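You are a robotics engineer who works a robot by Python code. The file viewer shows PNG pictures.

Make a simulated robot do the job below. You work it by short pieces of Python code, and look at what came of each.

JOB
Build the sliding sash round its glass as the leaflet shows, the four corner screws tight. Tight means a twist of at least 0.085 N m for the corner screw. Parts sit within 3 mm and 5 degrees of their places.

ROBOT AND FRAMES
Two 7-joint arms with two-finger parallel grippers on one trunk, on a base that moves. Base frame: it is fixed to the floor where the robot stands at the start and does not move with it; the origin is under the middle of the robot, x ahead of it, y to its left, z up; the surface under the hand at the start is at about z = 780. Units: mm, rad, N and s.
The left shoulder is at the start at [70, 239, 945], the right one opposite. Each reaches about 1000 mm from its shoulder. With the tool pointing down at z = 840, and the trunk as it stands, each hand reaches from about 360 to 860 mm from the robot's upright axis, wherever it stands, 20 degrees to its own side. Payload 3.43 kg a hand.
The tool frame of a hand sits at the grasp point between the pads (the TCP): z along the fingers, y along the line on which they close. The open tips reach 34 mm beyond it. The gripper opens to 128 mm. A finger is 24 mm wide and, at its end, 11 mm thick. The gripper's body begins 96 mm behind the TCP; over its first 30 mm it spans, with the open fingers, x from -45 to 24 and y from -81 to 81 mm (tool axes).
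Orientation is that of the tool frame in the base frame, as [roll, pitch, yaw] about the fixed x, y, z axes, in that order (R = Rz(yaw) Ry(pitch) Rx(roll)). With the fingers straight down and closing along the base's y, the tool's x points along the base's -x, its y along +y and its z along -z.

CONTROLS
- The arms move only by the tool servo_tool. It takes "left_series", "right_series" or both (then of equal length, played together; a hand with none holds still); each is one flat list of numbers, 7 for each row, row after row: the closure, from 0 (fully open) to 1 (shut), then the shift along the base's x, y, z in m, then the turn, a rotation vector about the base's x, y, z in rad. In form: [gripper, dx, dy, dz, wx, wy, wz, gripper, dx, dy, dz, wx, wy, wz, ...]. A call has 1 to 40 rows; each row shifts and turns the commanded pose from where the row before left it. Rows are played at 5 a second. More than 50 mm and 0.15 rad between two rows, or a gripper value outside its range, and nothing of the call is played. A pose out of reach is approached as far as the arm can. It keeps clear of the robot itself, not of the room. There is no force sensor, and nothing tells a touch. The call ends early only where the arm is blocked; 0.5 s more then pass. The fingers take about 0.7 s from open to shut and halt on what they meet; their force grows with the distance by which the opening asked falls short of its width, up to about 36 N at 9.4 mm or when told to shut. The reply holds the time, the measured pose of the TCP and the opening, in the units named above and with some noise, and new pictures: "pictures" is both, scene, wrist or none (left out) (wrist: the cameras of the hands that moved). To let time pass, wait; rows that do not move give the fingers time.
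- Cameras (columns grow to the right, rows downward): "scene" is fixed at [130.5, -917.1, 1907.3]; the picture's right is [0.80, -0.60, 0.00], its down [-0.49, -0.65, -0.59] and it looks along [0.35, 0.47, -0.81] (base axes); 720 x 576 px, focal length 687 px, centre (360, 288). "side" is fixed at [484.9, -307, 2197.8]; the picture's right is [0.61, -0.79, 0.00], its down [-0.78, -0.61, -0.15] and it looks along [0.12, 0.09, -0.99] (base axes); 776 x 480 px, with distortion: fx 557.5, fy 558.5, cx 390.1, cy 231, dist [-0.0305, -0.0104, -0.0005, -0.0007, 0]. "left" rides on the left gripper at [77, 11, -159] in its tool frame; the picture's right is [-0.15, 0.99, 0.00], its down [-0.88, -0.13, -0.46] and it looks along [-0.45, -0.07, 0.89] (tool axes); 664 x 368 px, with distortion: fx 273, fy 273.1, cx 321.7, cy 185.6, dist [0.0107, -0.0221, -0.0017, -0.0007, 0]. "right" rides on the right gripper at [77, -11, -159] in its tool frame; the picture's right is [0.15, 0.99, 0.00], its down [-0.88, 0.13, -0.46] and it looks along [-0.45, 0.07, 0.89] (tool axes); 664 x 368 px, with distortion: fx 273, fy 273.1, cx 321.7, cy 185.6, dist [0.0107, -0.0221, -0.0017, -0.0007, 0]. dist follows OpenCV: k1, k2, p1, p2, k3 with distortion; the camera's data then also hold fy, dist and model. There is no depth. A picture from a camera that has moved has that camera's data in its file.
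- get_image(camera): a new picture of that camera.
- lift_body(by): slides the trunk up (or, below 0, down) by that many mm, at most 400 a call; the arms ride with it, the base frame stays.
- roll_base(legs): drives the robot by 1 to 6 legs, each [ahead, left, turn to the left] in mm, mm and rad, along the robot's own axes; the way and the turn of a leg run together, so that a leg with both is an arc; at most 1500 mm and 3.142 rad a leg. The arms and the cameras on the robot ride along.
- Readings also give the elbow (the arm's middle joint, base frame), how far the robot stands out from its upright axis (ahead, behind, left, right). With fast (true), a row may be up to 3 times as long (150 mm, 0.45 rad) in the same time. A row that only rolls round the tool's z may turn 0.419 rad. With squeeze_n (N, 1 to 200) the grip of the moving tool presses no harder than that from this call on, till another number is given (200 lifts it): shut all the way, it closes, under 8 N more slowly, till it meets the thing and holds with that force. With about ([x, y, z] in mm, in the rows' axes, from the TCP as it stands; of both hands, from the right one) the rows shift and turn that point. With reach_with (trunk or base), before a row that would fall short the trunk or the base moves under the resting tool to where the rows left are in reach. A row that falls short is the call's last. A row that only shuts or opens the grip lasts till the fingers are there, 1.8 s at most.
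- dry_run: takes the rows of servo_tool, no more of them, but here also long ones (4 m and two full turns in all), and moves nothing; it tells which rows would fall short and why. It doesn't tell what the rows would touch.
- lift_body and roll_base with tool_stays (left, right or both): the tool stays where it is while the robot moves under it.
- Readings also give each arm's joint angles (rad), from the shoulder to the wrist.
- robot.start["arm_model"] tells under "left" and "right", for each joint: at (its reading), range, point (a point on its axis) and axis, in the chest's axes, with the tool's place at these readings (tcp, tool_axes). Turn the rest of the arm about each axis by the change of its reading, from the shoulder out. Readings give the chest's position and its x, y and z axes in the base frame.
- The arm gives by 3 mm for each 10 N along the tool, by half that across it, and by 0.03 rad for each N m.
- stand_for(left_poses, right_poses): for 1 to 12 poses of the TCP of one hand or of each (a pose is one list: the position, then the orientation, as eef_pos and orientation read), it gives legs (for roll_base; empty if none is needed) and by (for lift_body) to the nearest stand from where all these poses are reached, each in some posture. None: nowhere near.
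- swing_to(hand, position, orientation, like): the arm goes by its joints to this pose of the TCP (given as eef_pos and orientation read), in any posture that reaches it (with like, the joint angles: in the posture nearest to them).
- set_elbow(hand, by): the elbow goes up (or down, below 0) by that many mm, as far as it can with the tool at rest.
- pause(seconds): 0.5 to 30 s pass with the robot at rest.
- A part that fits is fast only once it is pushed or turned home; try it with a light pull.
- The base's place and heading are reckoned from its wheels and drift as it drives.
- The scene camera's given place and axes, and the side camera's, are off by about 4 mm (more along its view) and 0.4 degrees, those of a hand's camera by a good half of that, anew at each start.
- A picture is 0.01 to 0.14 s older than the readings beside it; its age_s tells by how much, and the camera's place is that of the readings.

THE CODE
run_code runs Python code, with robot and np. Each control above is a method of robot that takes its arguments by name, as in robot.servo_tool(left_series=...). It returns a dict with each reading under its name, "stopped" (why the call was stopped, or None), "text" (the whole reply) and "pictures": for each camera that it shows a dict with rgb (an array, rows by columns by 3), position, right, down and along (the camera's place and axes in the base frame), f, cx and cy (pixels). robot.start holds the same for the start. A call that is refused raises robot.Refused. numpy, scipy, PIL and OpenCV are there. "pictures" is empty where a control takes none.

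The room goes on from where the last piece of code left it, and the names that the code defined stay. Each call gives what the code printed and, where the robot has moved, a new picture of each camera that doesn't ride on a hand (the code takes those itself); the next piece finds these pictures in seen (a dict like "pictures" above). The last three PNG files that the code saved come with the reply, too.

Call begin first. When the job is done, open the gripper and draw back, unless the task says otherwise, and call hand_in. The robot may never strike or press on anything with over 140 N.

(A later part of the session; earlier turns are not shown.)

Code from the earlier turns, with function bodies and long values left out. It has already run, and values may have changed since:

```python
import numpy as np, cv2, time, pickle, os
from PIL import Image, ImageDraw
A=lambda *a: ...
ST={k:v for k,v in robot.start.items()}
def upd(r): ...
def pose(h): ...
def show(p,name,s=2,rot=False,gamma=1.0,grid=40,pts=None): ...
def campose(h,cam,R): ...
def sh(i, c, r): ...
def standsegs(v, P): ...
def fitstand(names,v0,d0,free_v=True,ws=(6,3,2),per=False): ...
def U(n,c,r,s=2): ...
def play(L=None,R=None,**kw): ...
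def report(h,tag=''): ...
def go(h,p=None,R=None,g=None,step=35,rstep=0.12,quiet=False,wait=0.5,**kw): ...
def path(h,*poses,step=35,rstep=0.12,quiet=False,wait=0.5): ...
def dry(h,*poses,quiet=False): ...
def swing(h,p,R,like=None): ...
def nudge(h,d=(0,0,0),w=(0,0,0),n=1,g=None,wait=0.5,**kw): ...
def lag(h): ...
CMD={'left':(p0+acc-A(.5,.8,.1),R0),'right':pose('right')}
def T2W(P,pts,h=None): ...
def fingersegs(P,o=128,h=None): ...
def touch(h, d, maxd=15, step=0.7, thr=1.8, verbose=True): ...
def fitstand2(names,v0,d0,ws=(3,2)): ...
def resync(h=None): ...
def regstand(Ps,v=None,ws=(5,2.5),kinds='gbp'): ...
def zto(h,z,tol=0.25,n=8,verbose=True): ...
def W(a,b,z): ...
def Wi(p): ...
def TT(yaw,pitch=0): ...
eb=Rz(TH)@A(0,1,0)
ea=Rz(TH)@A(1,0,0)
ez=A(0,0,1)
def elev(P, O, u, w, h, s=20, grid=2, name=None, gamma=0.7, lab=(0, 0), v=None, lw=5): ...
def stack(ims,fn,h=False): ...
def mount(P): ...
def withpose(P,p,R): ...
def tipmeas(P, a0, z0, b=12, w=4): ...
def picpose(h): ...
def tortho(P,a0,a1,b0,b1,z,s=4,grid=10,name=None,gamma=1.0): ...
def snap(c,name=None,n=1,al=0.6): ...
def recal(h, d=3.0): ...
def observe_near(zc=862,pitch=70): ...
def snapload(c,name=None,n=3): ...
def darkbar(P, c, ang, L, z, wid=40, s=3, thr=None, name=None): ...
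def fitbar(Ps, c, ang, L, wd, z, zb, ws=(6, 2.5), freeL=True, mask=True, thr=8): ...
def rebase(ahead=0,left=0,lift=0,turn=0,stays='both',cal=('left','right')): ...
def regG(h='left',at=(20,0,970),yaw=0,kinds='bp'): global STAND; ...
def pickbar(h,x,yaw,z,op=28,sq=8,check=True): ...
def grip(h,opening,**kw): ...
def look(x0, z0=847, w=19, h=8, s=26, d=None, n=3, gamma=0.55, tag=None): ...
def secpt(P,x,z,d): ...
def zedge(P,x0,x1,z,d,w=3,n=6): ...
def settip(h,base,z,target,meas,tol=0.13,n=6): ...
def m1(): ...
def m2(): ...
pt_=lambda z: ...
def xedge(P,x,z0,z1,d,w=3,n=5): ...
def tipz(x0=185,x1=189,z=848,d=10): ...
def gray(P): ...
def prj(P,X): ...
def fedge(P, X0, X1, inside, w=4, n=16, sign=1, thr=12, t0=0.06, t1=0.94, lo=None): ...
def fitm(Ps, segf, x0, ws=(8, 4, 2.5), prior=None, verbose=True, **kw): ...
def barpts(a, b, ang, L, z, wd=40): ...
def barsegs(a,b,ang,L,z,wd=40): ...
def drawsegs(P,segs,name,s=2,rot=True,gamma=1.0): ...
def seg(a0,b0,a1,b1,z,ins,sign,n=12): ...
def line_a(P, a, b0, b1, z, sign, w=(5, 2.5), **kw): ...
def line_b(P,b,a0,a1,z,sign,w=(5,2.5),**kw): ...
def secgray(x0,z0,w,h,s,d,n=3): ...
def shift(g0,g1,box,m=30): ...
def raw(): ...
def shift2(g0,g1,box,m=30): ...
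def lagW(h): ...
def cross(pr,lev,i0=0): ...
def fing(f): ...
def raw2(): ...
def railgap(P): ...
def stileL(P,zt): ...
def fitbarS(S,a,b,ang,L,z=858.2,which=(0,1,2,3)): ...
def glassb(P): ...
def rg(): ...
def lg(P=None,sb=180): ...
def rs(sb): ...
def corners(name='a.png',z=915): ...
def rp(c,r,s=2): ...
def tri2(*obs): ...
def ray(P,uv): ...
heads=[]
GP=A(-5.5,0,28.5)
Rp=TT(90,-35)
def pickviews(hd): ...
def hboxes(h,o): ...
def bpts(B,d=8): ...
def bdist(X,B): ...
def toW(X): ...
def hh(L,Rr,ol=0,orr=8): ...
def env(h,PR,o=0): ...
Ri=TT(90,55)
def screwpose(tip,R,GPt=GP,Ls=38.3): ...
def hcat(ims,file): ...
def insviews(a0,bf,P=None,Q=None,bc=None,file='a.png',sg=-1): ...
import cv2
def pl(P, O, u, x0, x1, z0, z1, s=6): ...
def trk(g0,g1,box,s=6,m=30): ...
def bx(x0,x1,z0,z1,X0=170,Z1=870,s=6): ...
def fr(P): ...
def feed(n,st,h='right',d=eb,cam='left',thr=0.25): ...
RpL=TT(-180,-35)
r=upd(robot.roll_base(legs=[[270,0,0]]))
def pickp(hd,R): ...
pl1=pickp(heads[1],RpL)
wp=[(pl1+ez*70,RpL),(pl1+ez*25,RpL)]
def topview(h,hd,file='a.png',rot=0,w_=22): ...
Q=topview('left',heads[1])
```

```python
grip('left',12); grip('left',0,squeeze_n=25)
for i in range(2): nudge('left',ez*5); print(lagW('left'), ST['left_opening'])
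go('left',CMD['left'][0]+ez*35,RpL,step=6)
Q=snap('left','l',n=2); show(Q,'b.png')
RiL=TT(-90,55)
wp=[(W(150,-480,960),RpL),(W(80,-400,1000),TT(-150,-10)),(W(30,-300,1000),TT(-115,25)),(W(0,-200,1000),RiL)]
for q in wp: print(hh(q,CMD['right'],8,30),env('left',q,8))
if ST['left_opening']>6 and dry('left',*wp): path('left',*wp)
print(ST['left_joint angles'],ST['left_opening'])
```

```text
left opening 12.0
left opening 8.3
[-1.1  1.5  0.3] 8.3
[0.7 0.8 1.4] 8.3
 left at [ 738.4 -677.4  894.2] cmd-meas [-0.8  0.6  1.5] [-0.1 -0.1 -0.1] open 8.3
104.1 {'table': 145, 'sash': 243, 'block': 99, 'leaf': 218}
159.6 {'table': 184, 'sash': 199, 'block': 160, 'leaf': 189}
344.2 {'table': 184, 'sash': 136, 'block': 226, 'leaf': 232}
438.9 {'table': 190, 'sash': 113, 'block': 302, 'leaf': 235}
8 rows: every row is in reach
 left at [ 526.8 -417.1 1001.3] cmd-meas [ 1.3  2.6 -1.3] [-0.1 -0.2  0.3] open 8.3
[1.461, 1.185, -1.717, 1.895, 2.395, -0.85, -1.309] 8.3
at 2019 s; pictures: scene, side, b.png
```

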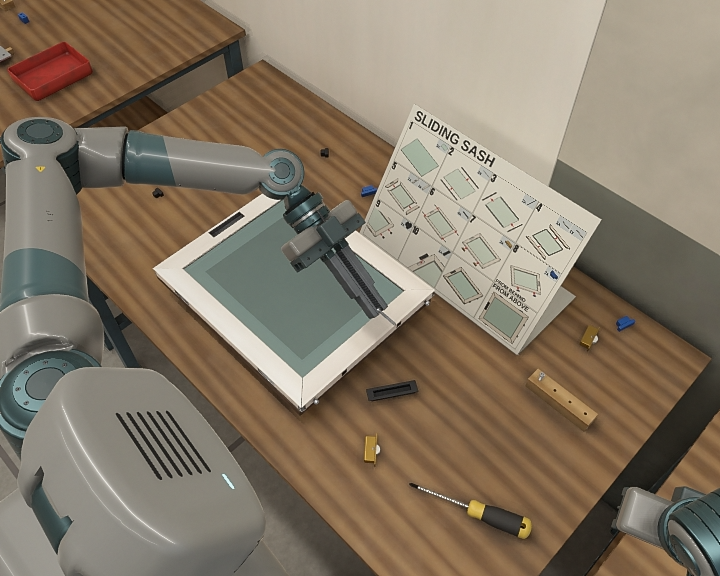

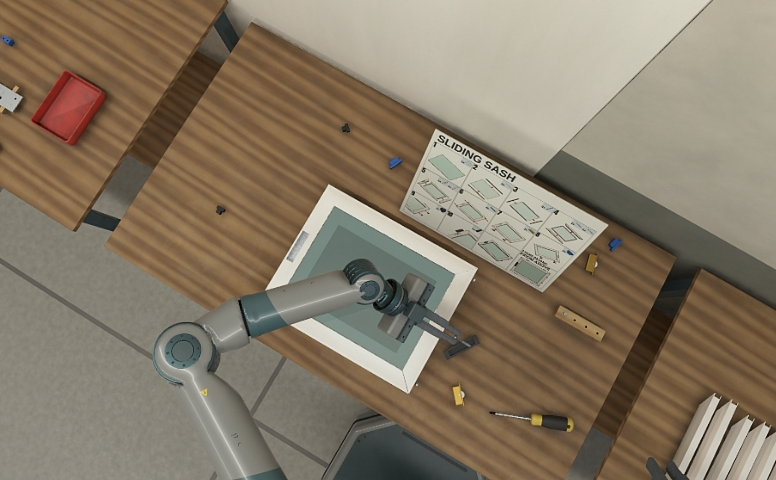

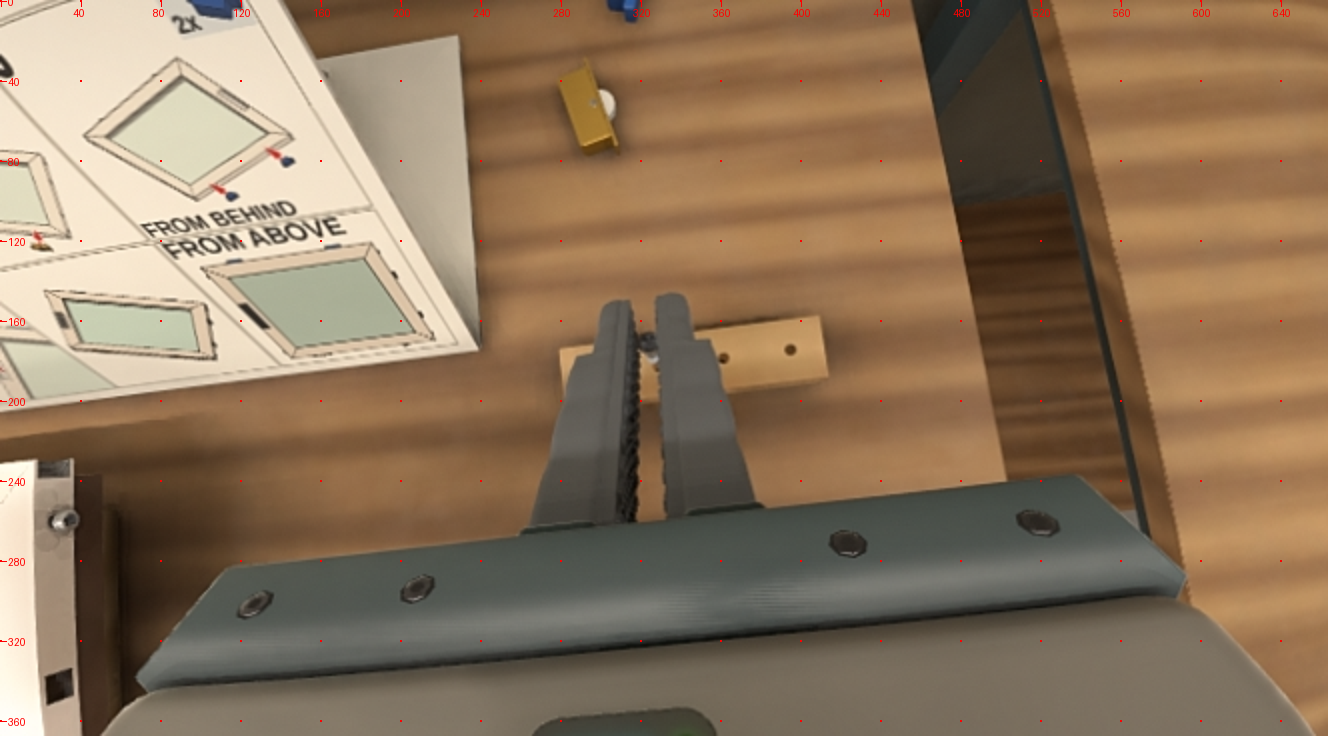

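```python
go('left',W(0,-380,1000),RiL)
grip('right',0)
print(ST['stands out'], Wi(A(*ST['robot x, y, heading'][:2],0)))
r=upd(robot.roll_base(legs=[[0,420,0],[0,400,0]])); print(r['stopped'],ST['robot x, y, heading'],Wi(A(*ST['robot x, y, heading'][:2],0))); resync()
print(Wi(pose('left')[0]),Wi(pose('right')[0]))
RO=campose('right',W(-90,295,900),TT(-25,72)); print(Wi(RO[0]),env('right',RO))
stL=screwpose(W(144,238,849),RiL); print(hh(stL,RO,8,0),hh(screwpose(W(144,177,849),RiL),RO,8,0),env('left',stL,8))
wpR=[(W(-20,150,1030),TT(0,40)),(RO[0]+ez*50,RO[1]),RO]
print(dry('right',*wpR))
wpL=[(W(144,400,950),RiL),(stL[0]+ez*20,RiL),stL]
print(dry('left',*wpL))
```

```text
left at [ 552.6 -594.1 1002. ] cmd-meas [-0.4  1.2 -2. ] [-0.1 -0.2  0.3] open 8.3
right opening 0.0
[598.0, 299.0, 617.0, 683.0] [-531.397 -434.417    0.   ]
None [-71.2, 81.8, 0.121] [-527.397  372.119    0.   ]
[   9.808  424.816 1002.6  ] [ -22.262   86.866 1050.   ]
[ 73.264 231.006 924.098] {'table': 87, 'sash': 44, 'block': 655, 'leaf': 999}
39.5 21.8 {'table': 51, 'sash': 59, 'block': 707, 'leaf': 999}
5 rows: right hand would fall short: row 2, 3, 4 (row 2: joint 4 at its end (1 is at the shoulder); short by 25.0 mm and 0.192 rad; another posture of the arm reaches the last pose; with reach_with the robot looks for a place from which the rows are in reach)
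False
4 rows: every row is in reach
True
at 2029 s; pictures: scene, side
```

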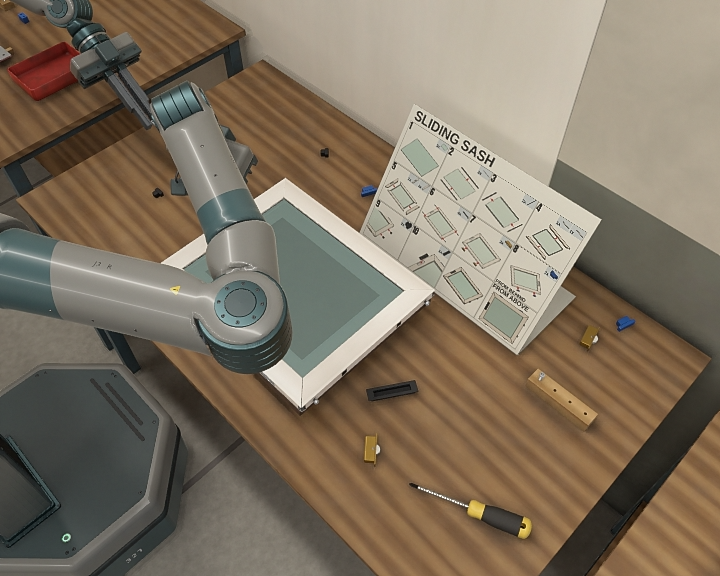

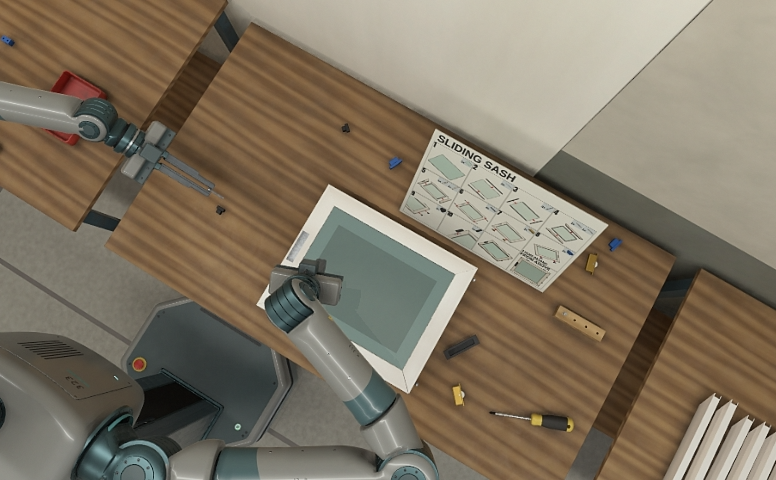

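```python
print(ST['right_joint angles'],ST['right_elbow'])
for wpR in ([(W(80,180,1000),TT(0,35)),(RO[0]+ez*30+ea*10,RO[1]),RO],[(W(80,200,960),TT(-10,45)),RO]):
    ok=dry('right',*wpR)
    if ok: break
if ok:
    for q in wpR: print(hh(CMD['left'],q,8,0),env('right',q))
    path('right',*wpR); print(ST['right_joint angles'])
    recal('left')
    path('left',*wpL[:-1]); go('left',*stL,step=10)
def insviewsL(a0,bf,P=None,Q=None,bc=None,file='a.png'):
    if P is None: P=snap('right','r',n=4)
    if Q is None: Q=snap('left','l',n=4)
    bc=bf+27 if bc is None else bc
    I1=elev(P,W(a0,bc,849),-eb,36,16,12,grid=2,lab=(-bc,849),gamma=1.0)
    I2=elev(Q,W(a0,bf,845),-ea,12,16,18,grid=2,lab=(-a0,845),gamma=0.8)
    hcat([I1,I2],file); return P,Q
P,Q=insviewsL(144,207); show(P,'b.png',rot=True); show(Q,'c.png',rot=True)
```

```text
[1.433, 1.117, -1.314, 2.353, 1.354, -1.48, 0.871] [288.2, -490.7, 1225.3]
5 rows: every row is in reach
147.8 {'table': 185, 'sash': 107, 'block': 609, 'leaf': 999}
20.8 {'table': 117, 'sash': 67, 'block': 658, 'leaf': 999}
25.0 {'table': 87, 'sash': 44, 'block': 655, 'leaf': 999}
 right at [544.7  20.6 925.4] cmd-meas [-1.7  1.8 -1.3] [0.  0.1 0.2] open 0.0
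[1.534, 0.162, -2.335, 2.072, 0.421, -2.021, 2.585]
left cmd offset [ 0.19  0.53 -0.28] [0.08 0.04 0.12] sd [0.4  0.42 0.19] [0.02 0.03 0.04]
 left at [603.5 103.6 881.9] cmd-meas [-0.1 -0.5 -1.1] [-0.3 -0.1 -0.1] open 8.3
 left at [603.5 103.6 859.6] cmd-meas [-0.1 -0.5  1.2] [-0.3 -0.1 -0.1] open 8.3
at 2046 s; pictures: scene, side, a.png, b.png, c.png
```

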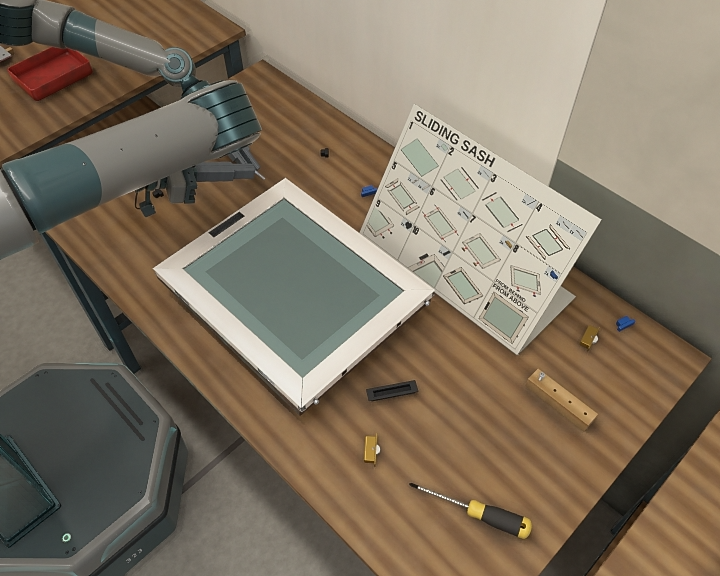

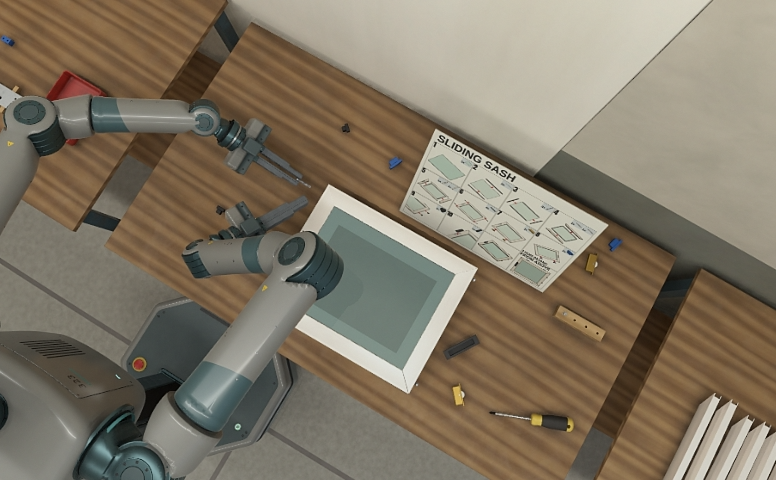

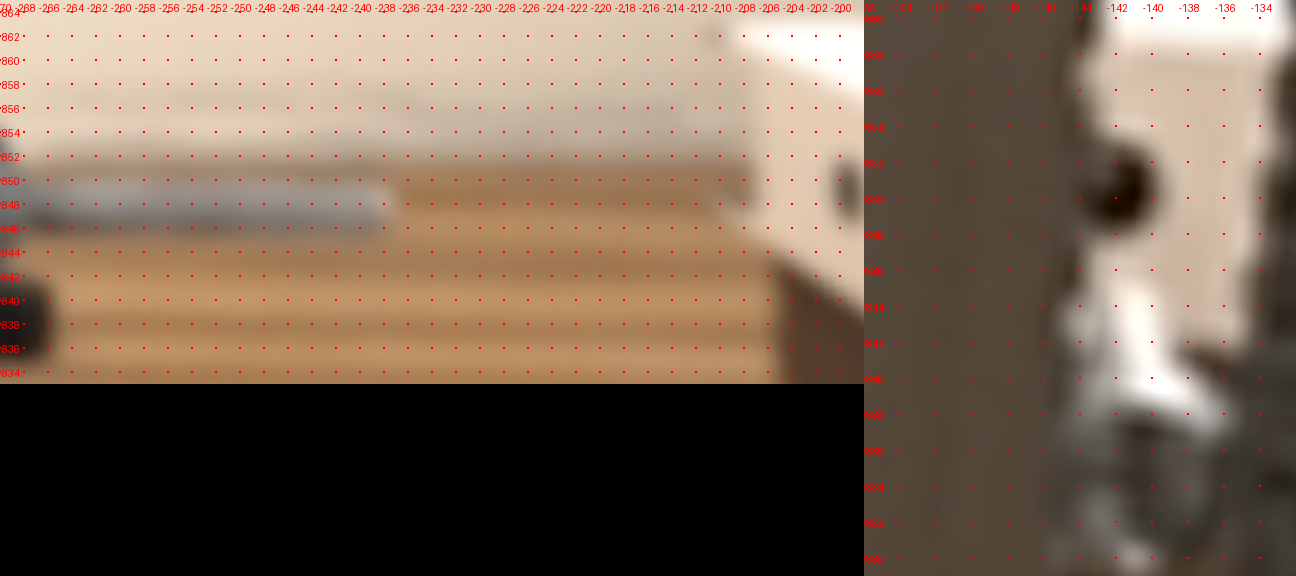

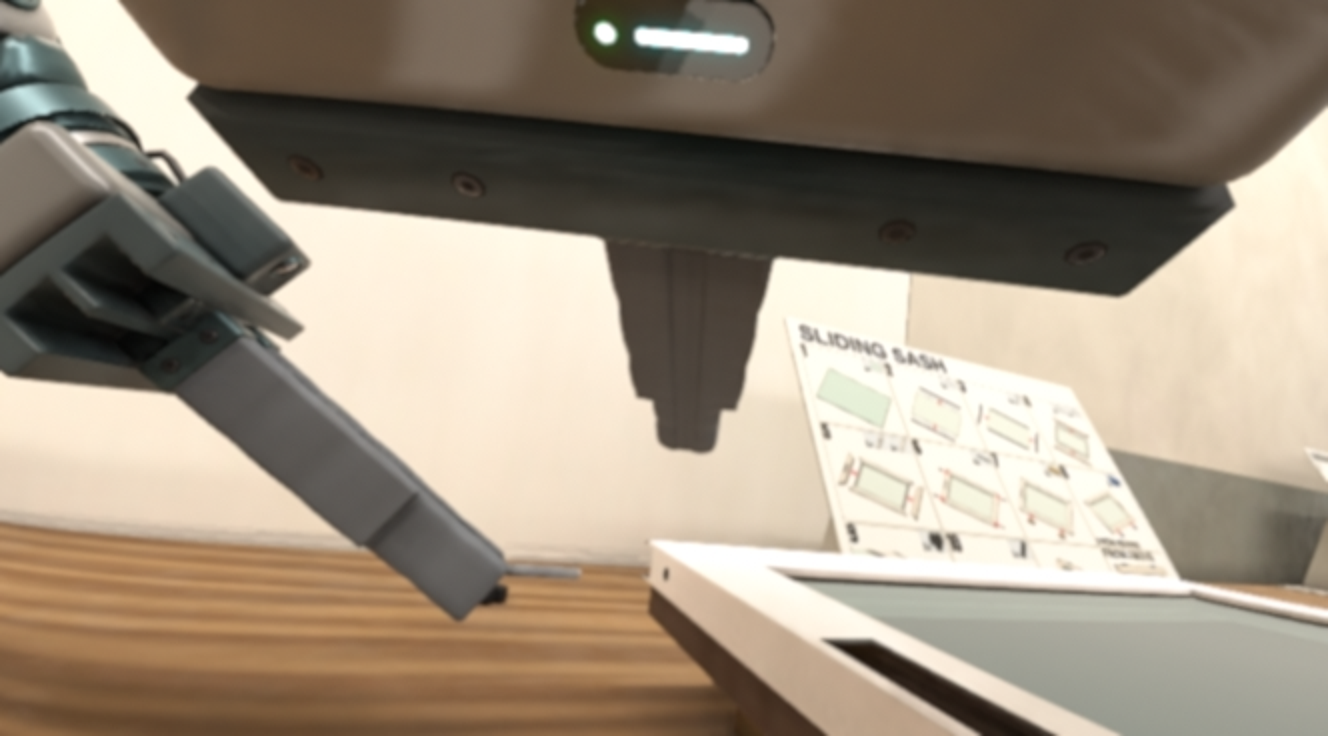

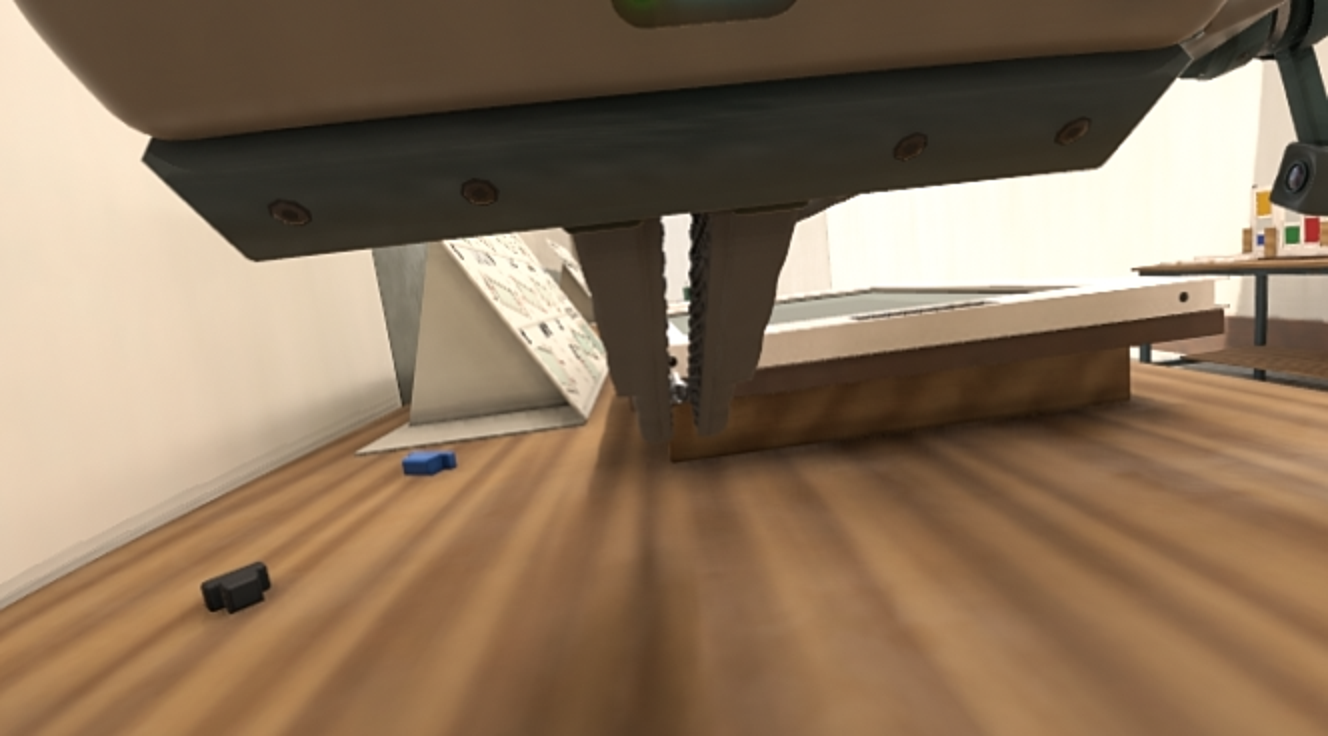

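```python
go('left',CMD['left'][0]-eb*29-ea*1.1+ez*1.0,None,step=8)
nudge('left',-eb*4)
P,Q=insviewsL(143,199.2,bc=215)
```

```text
left at [605.6  74.7 860.9] cmd-meas [ 0.6 -0.5  0.9] [-0.3 -0.1 -0.1] open 8.3
at 2049 s; pictures: scene, side, a.png
```

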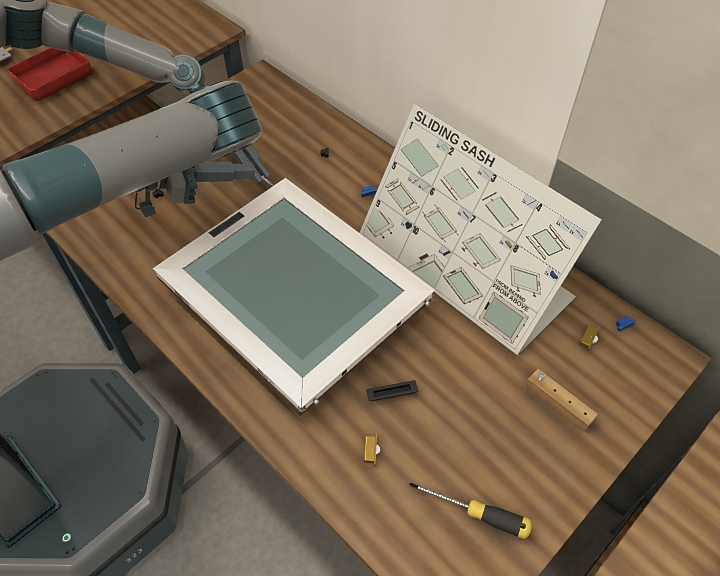

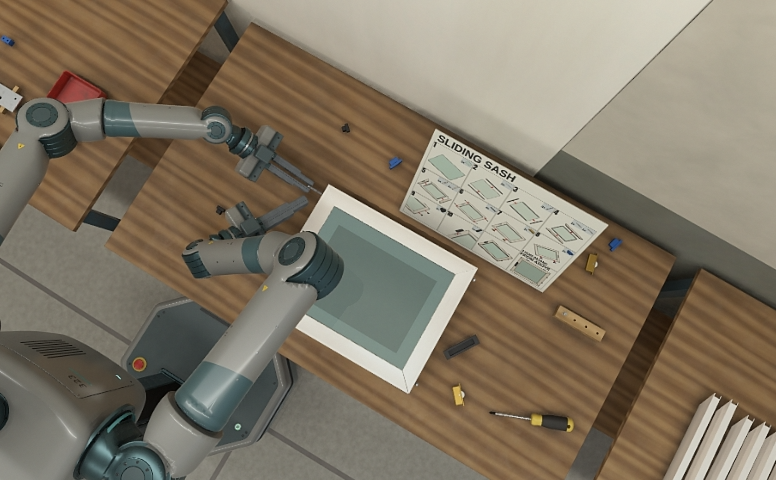

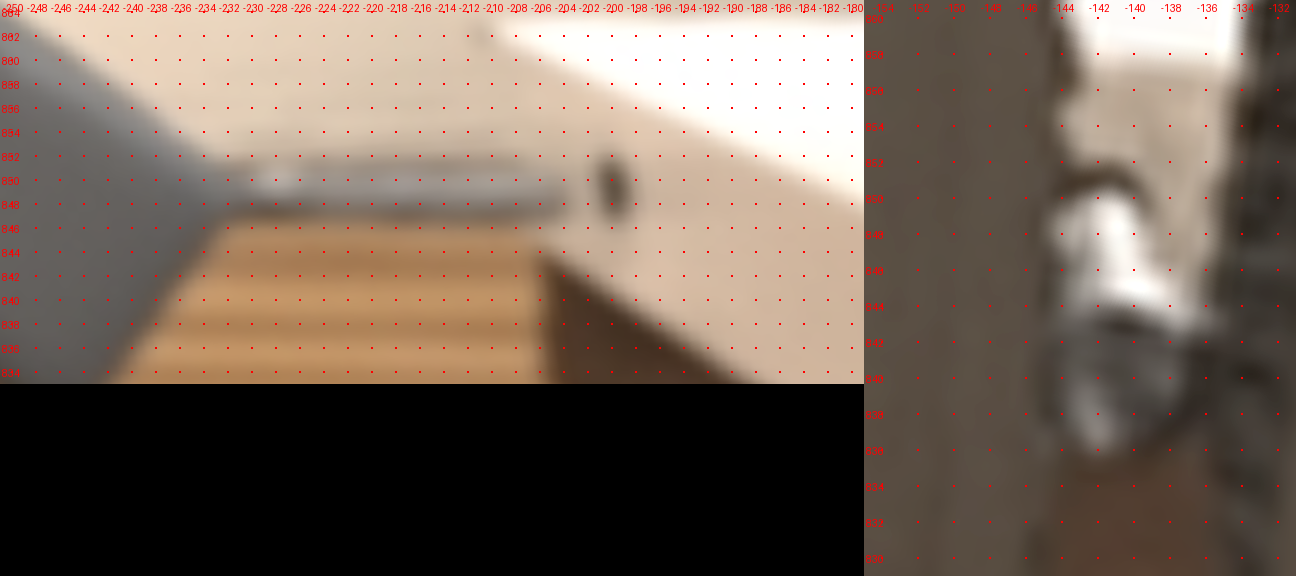

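```python
O=W(143,0,0)
def fr(P): return pl(P,O,-eb,-240,-130,815,875)
g0=fr(P); BXN=bx(-190,-140,822,862,X0=-240,Z1=875)
Image.fromarray(g0.astype(np.uint8)).save('b.png')
feed(6,1.3,h='left',d=-eb,cam='right')
P,Q=insviewsL(143,199.2,bc=215)
```

```text
[142.9 268.5 861.8] [-0.7 -0.1  1. ] frame [-0.24  0.12  1.  ] 8.3
at 2050 s; pictures: scene, side, b.png, a.png
```

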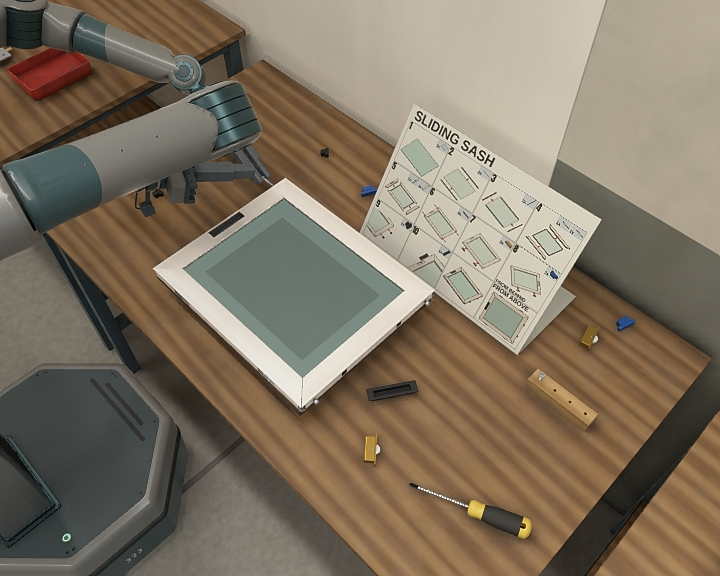

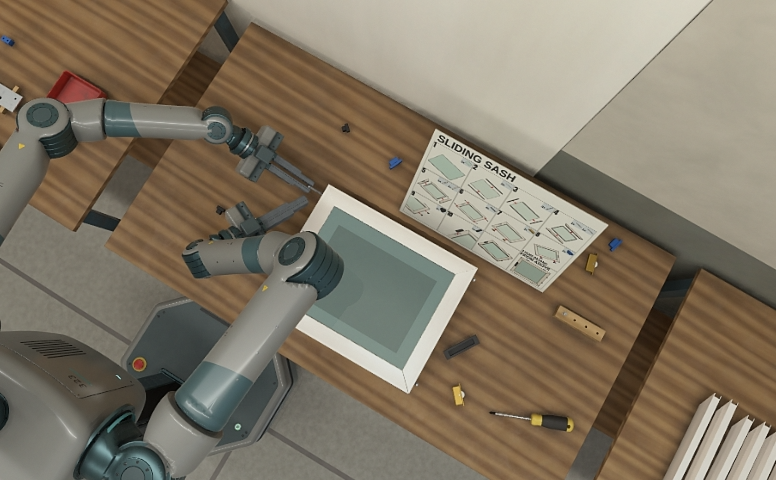

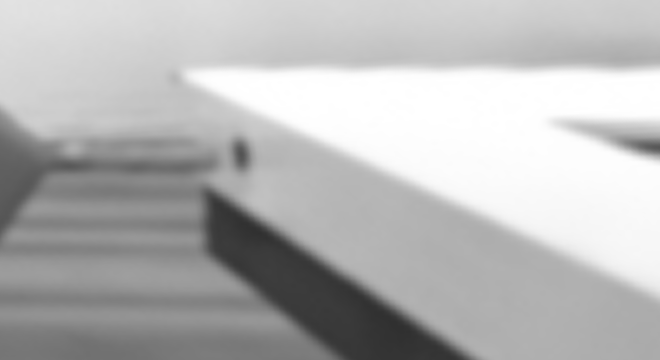

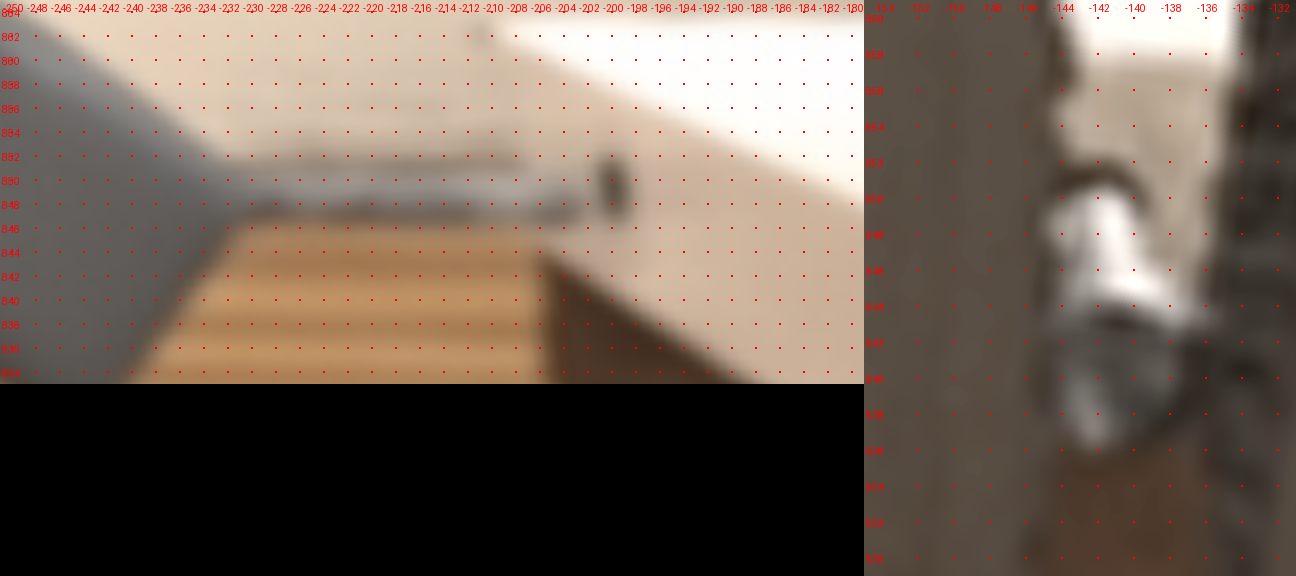

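```python
g0=fr(P); BXN=bx(-204,-134,853.5,868,X0=-240,Z1=875)
ok=feed(5,1.3,h='left',d=-eb,cam='right',thr=0.35)
P,Q=insviewsL(143,199.2,bc=215,file='b.png')
if ok: ok=feed(5,2.0,h='left',d=-eb,cam='right',thr=0.35) and feed(9,1.4,h='left',d=-eb,cam='right',thr=0.35)
P,Q=insviewsL(143,199.2,bc=215)
```

```text
[142.9 267.2 861.8] [-1.3 -0.6  0.8] frame [ 0.11 -0.04  1.  ] 8.3
[142.9 265.9 861.8] [ 0.9 -0.2  0.1] frame [ 0.08 -0.05  1.  ] 8.3
[142.9 264.6 861.8] [-0.3 -0.3  0.8] frame [ 0.03 -0.    1.  ] 8.3
[142.9 263.3 861.8] [-0.4 -0.6  0.5] frame [-0.07  0.03  1.  ] 8.3
[142.9 262.  861.8] [-1.  -1.3  0.5] frame [ 0.11 -0.05  1.  ] 8.3
[142.9 260.  861.8] [-0.6  1.1  1.5] frame [-0.03  0.04  1.  ] 8.3
[142.9 258.  861.8] [-0.7 -0.2  1.6] frame [ 0.08 -0.01  1.  ] 8.3
[142.9 256.  861.8] [-0.6 -0.6  1.2] frame [0.04 0.03 1.  ] 8.3
[142.9 254.  861.8] [0.7 0.1 0.5] frame [ 0.15 -0.    1.  ] 8.3
[142.9 252.  861.8] [-0.7 -0.   0.6] frame [0.4  0.03 1.  ] 8.3
at 2061 s; pictures: scene, side, b.png, a.png
```

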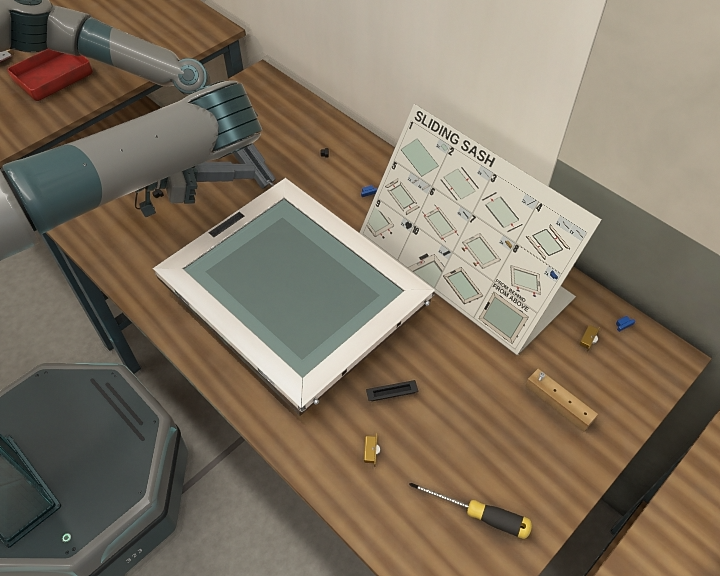

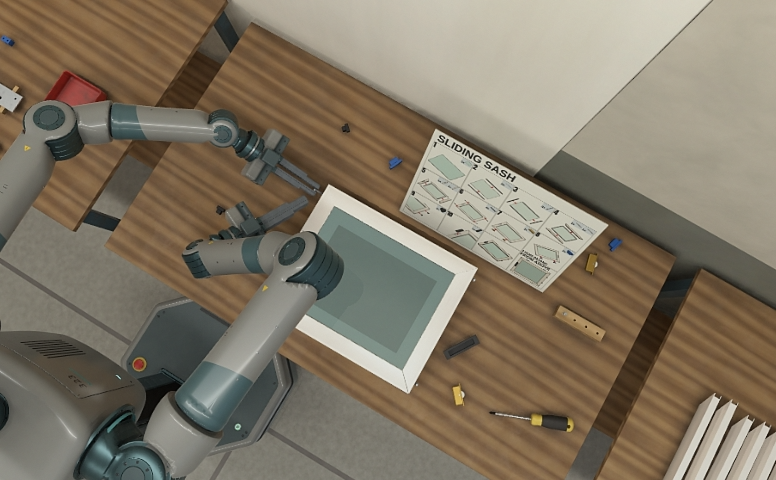

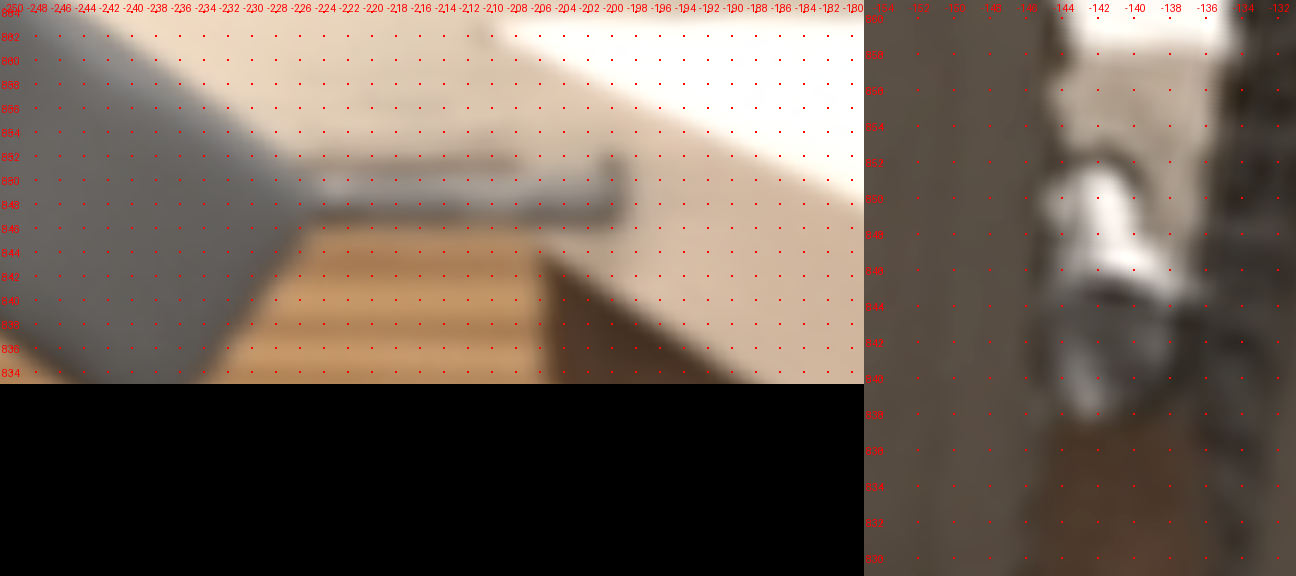

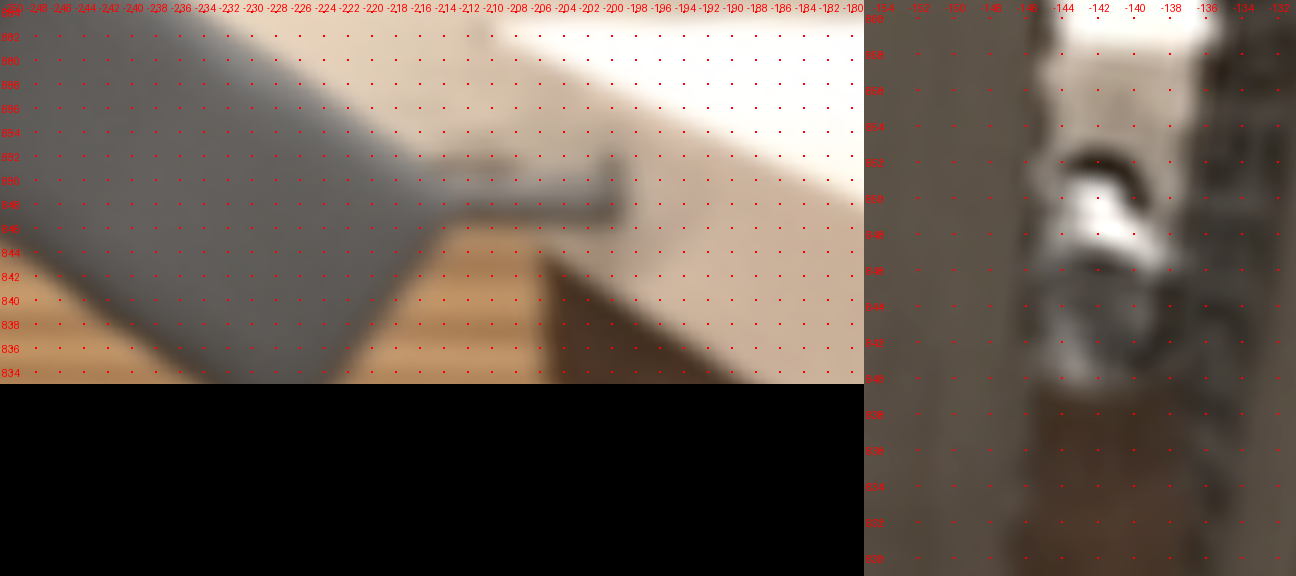

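```python
nudge('left',-ea*0.8+ez*0.3-eb*1.0)
ok=feed(9,1.4,h='left',d=-eb-ea*0.02,cam='right',thr=0.7)
P,Q=insviewsL(143,199.2,bc=215)
```

```text
[142.1 249.6 862.1] [-1.1  0.3  1.8] frame [0.24 0.14 0.99] 8.3
[142.  248.2 862.1] [-0.4 -0.9  1.4] frame [ 0.92 -0.04  0.99] 8.3
at 2064 s; pictures: scene, side, a.png
```

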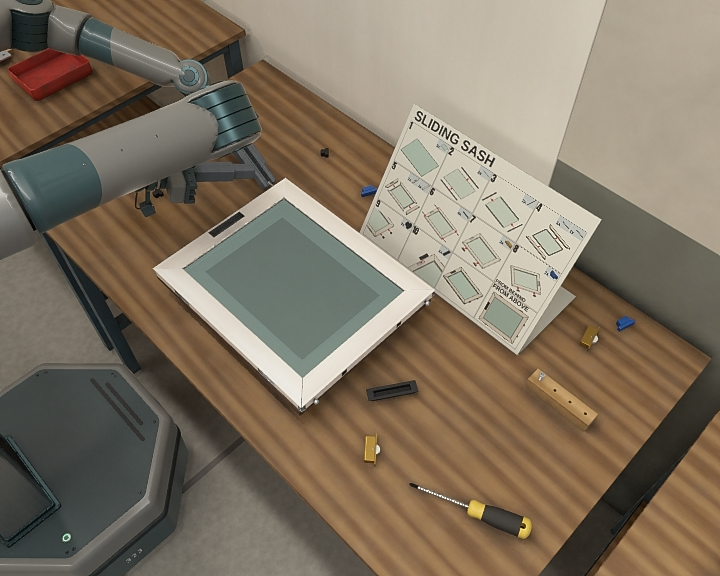

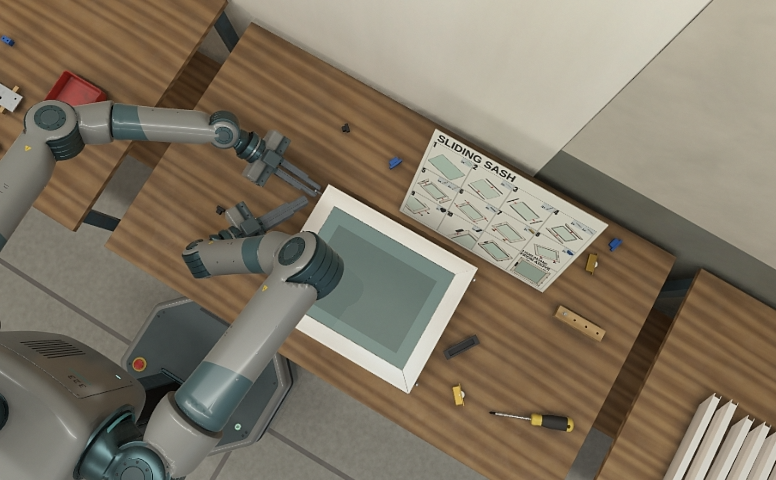

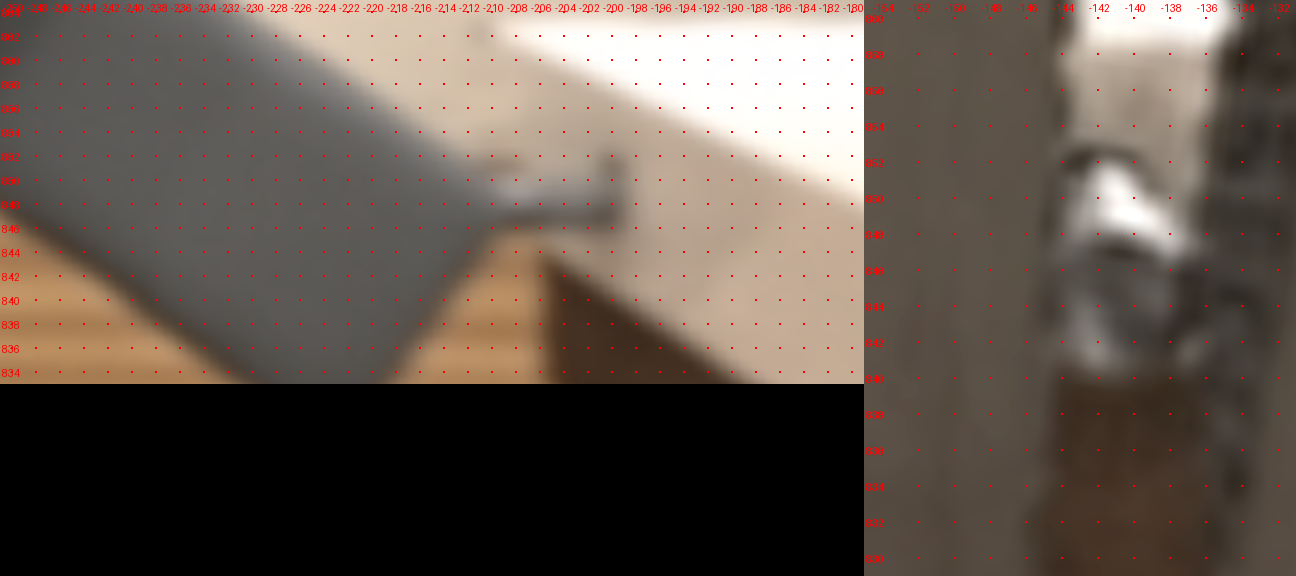

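```python
def fr(P): return cv2.resize(P['rgb'].astype(np.float32).mean(2),None,fx=3,fy=3,interpolation=cv2.INTER_CUBIC)
g0=fr(P); BXN=(3*215,3*265,3*20,3*58)
Image.fromarray(g0[:400,500:1100].astype(np.uint8)).save('b.png')
nudge('left',ea*0.4+ez*0.4-eb*1.0)
ok=feed(6,1.4,h='left',d=-eb,cam='right',thr=0.4)
P,Q=insviewsL(143,199.2,bc=215)
```

```text
[142.4 245.8 862.5] [ 0.2 -0.6  1.1] frame [-0.01 -0.01  1.  ] 8.3
[142.4 244.4 862.5] [ 1.  -0.5  1.9] frame [-0.02 -0.02  1.  ] 8.3
[142.4 243.  862.5] [-0.4  0.5  0.5] frame [ 0.   -0.01  1.  ] 8.3
[142.4 241.6 862.5] [-1.5 -0.7  0.4] frame [ 0.   -0.01  1.  ] 8.3
[142.4 240.2 862.5] [ 0.4 -0.   0.5] frame [ 0.   -0.01  1.  ] 8.3
[142.4 238.8 862.5] [0.6 0.3 0.8] frame [ 0.01 -0.01  1.  ] 8.3
at 2071 s; pictures: scene, side, b.png, a.png
```

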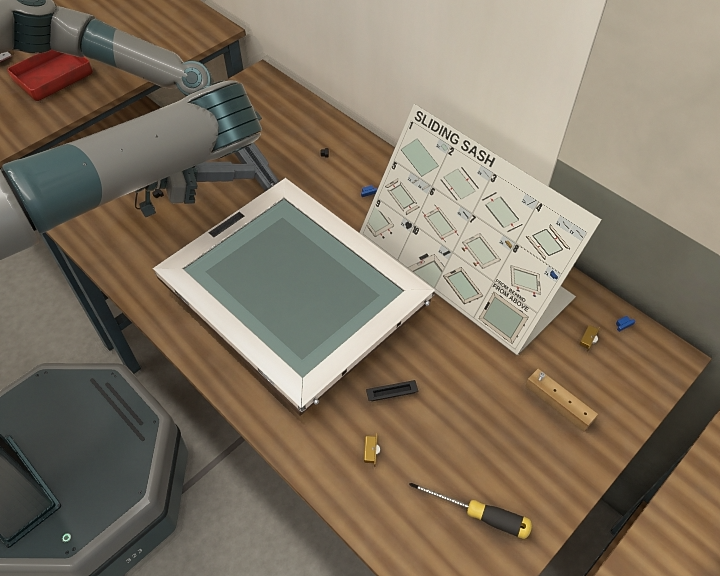

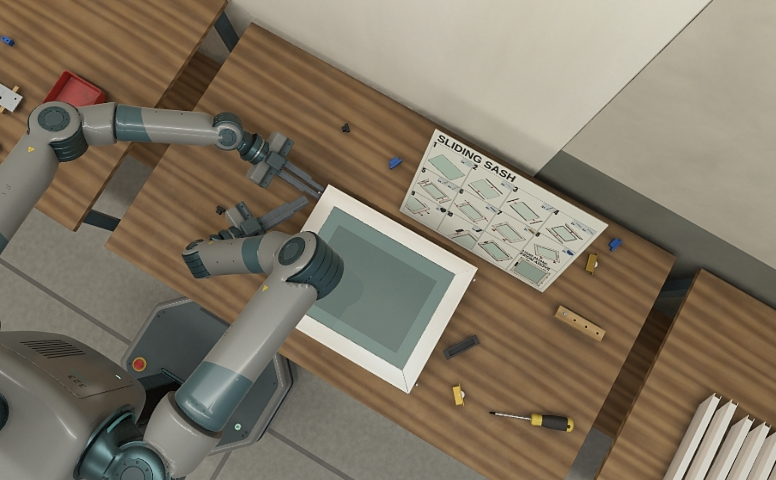

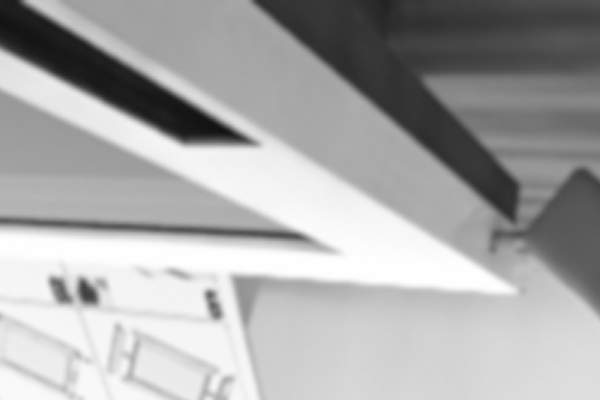

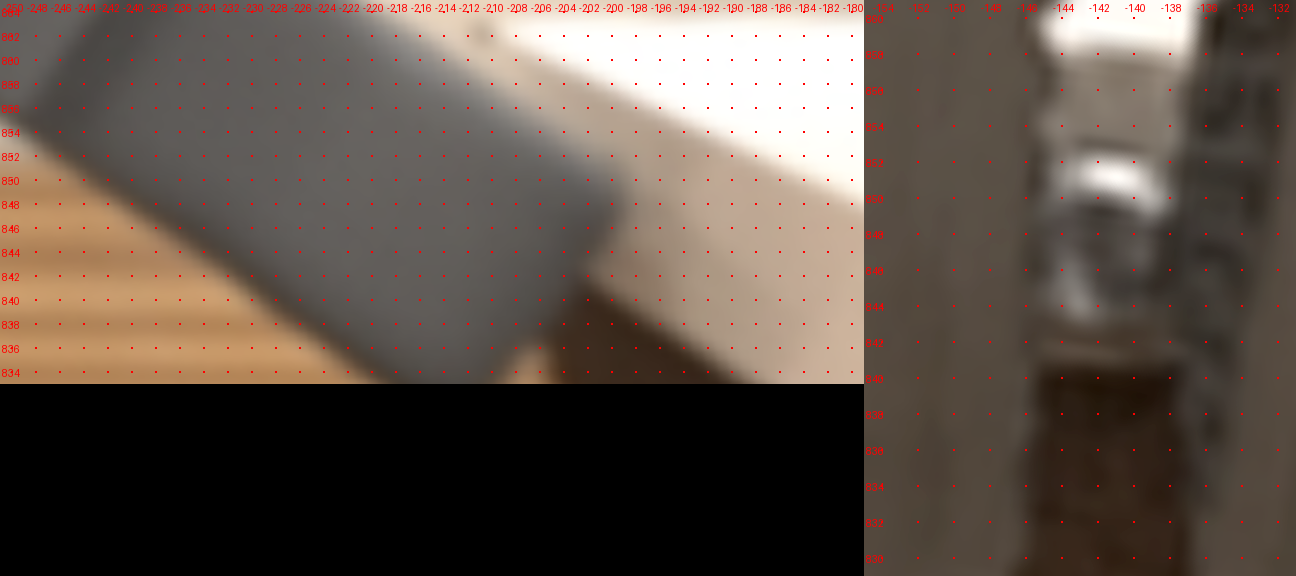

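```python
grip('left',18)
go('left',CMD['left'][0]+eb*20,None,step=8)
insviewsL(143,199.2,bc=215,file='b.png')
grip('left',0)
go('left',CMD['left'][0]-eb*7-ez*0.7,None,step=6)
feed(6,1.0,h='left',d=-eb,cam='right',thr=0.3)
insviewsL(143,199.2,bc=215,file='c.png');
go('left',CMD['left'][0]+eb*22,None,step=6); grip('left',30)
P,Q=insviewsL(143,199.2,bc=215)
```

```text
left opening 17.9
 left at [608.   59.8 862.3] cmd-meas [-0.2 -0.5  0.2] [-0.3 -0.2 -0.2] open 17.9
left opening 0.2
 left at [608.9  53.1 860.5] cmd-meas [-0.2 -0.8  1.3] [ 0.1  0.2 -0.2] open 0.2
[142.4 250.8 861.8] [-0.5 -1.2  2.7] frame [-0.02 -0.02  1.  ] 0.2
[142.4 249.8 861.8] [-0.4  0.2  0.6] frame [-0.03 -0.02  1.  ] 0.2
[142.4 248.8 861.8] [-1.7 -0.6  0.9] frame [-0.02 -0.01  1.  ] 0.2
[142.4 247.8 861.8] [-1.2  0.5  1.1] frame [-0.01 -0.02  1.  ] 0.2
[142.4 246.8 861.8] [-1.5 -0.5  0.4] frame [ 0.   -0.01  1.  ] 0.2
[142.4 245.8 861.8] [-1.5 -1.6  0.3] frame [-0.01 -0.01  1.  ] 0.2
 left at [606.9  68.9 860.5] cmd-meas [-0.3 -0.7  1.3] [ 0.2  0.1 -0.1] open 0.2
left opening 29.8
at 2087 s; pictures: scene, side, b.png, c.png, a.png
```

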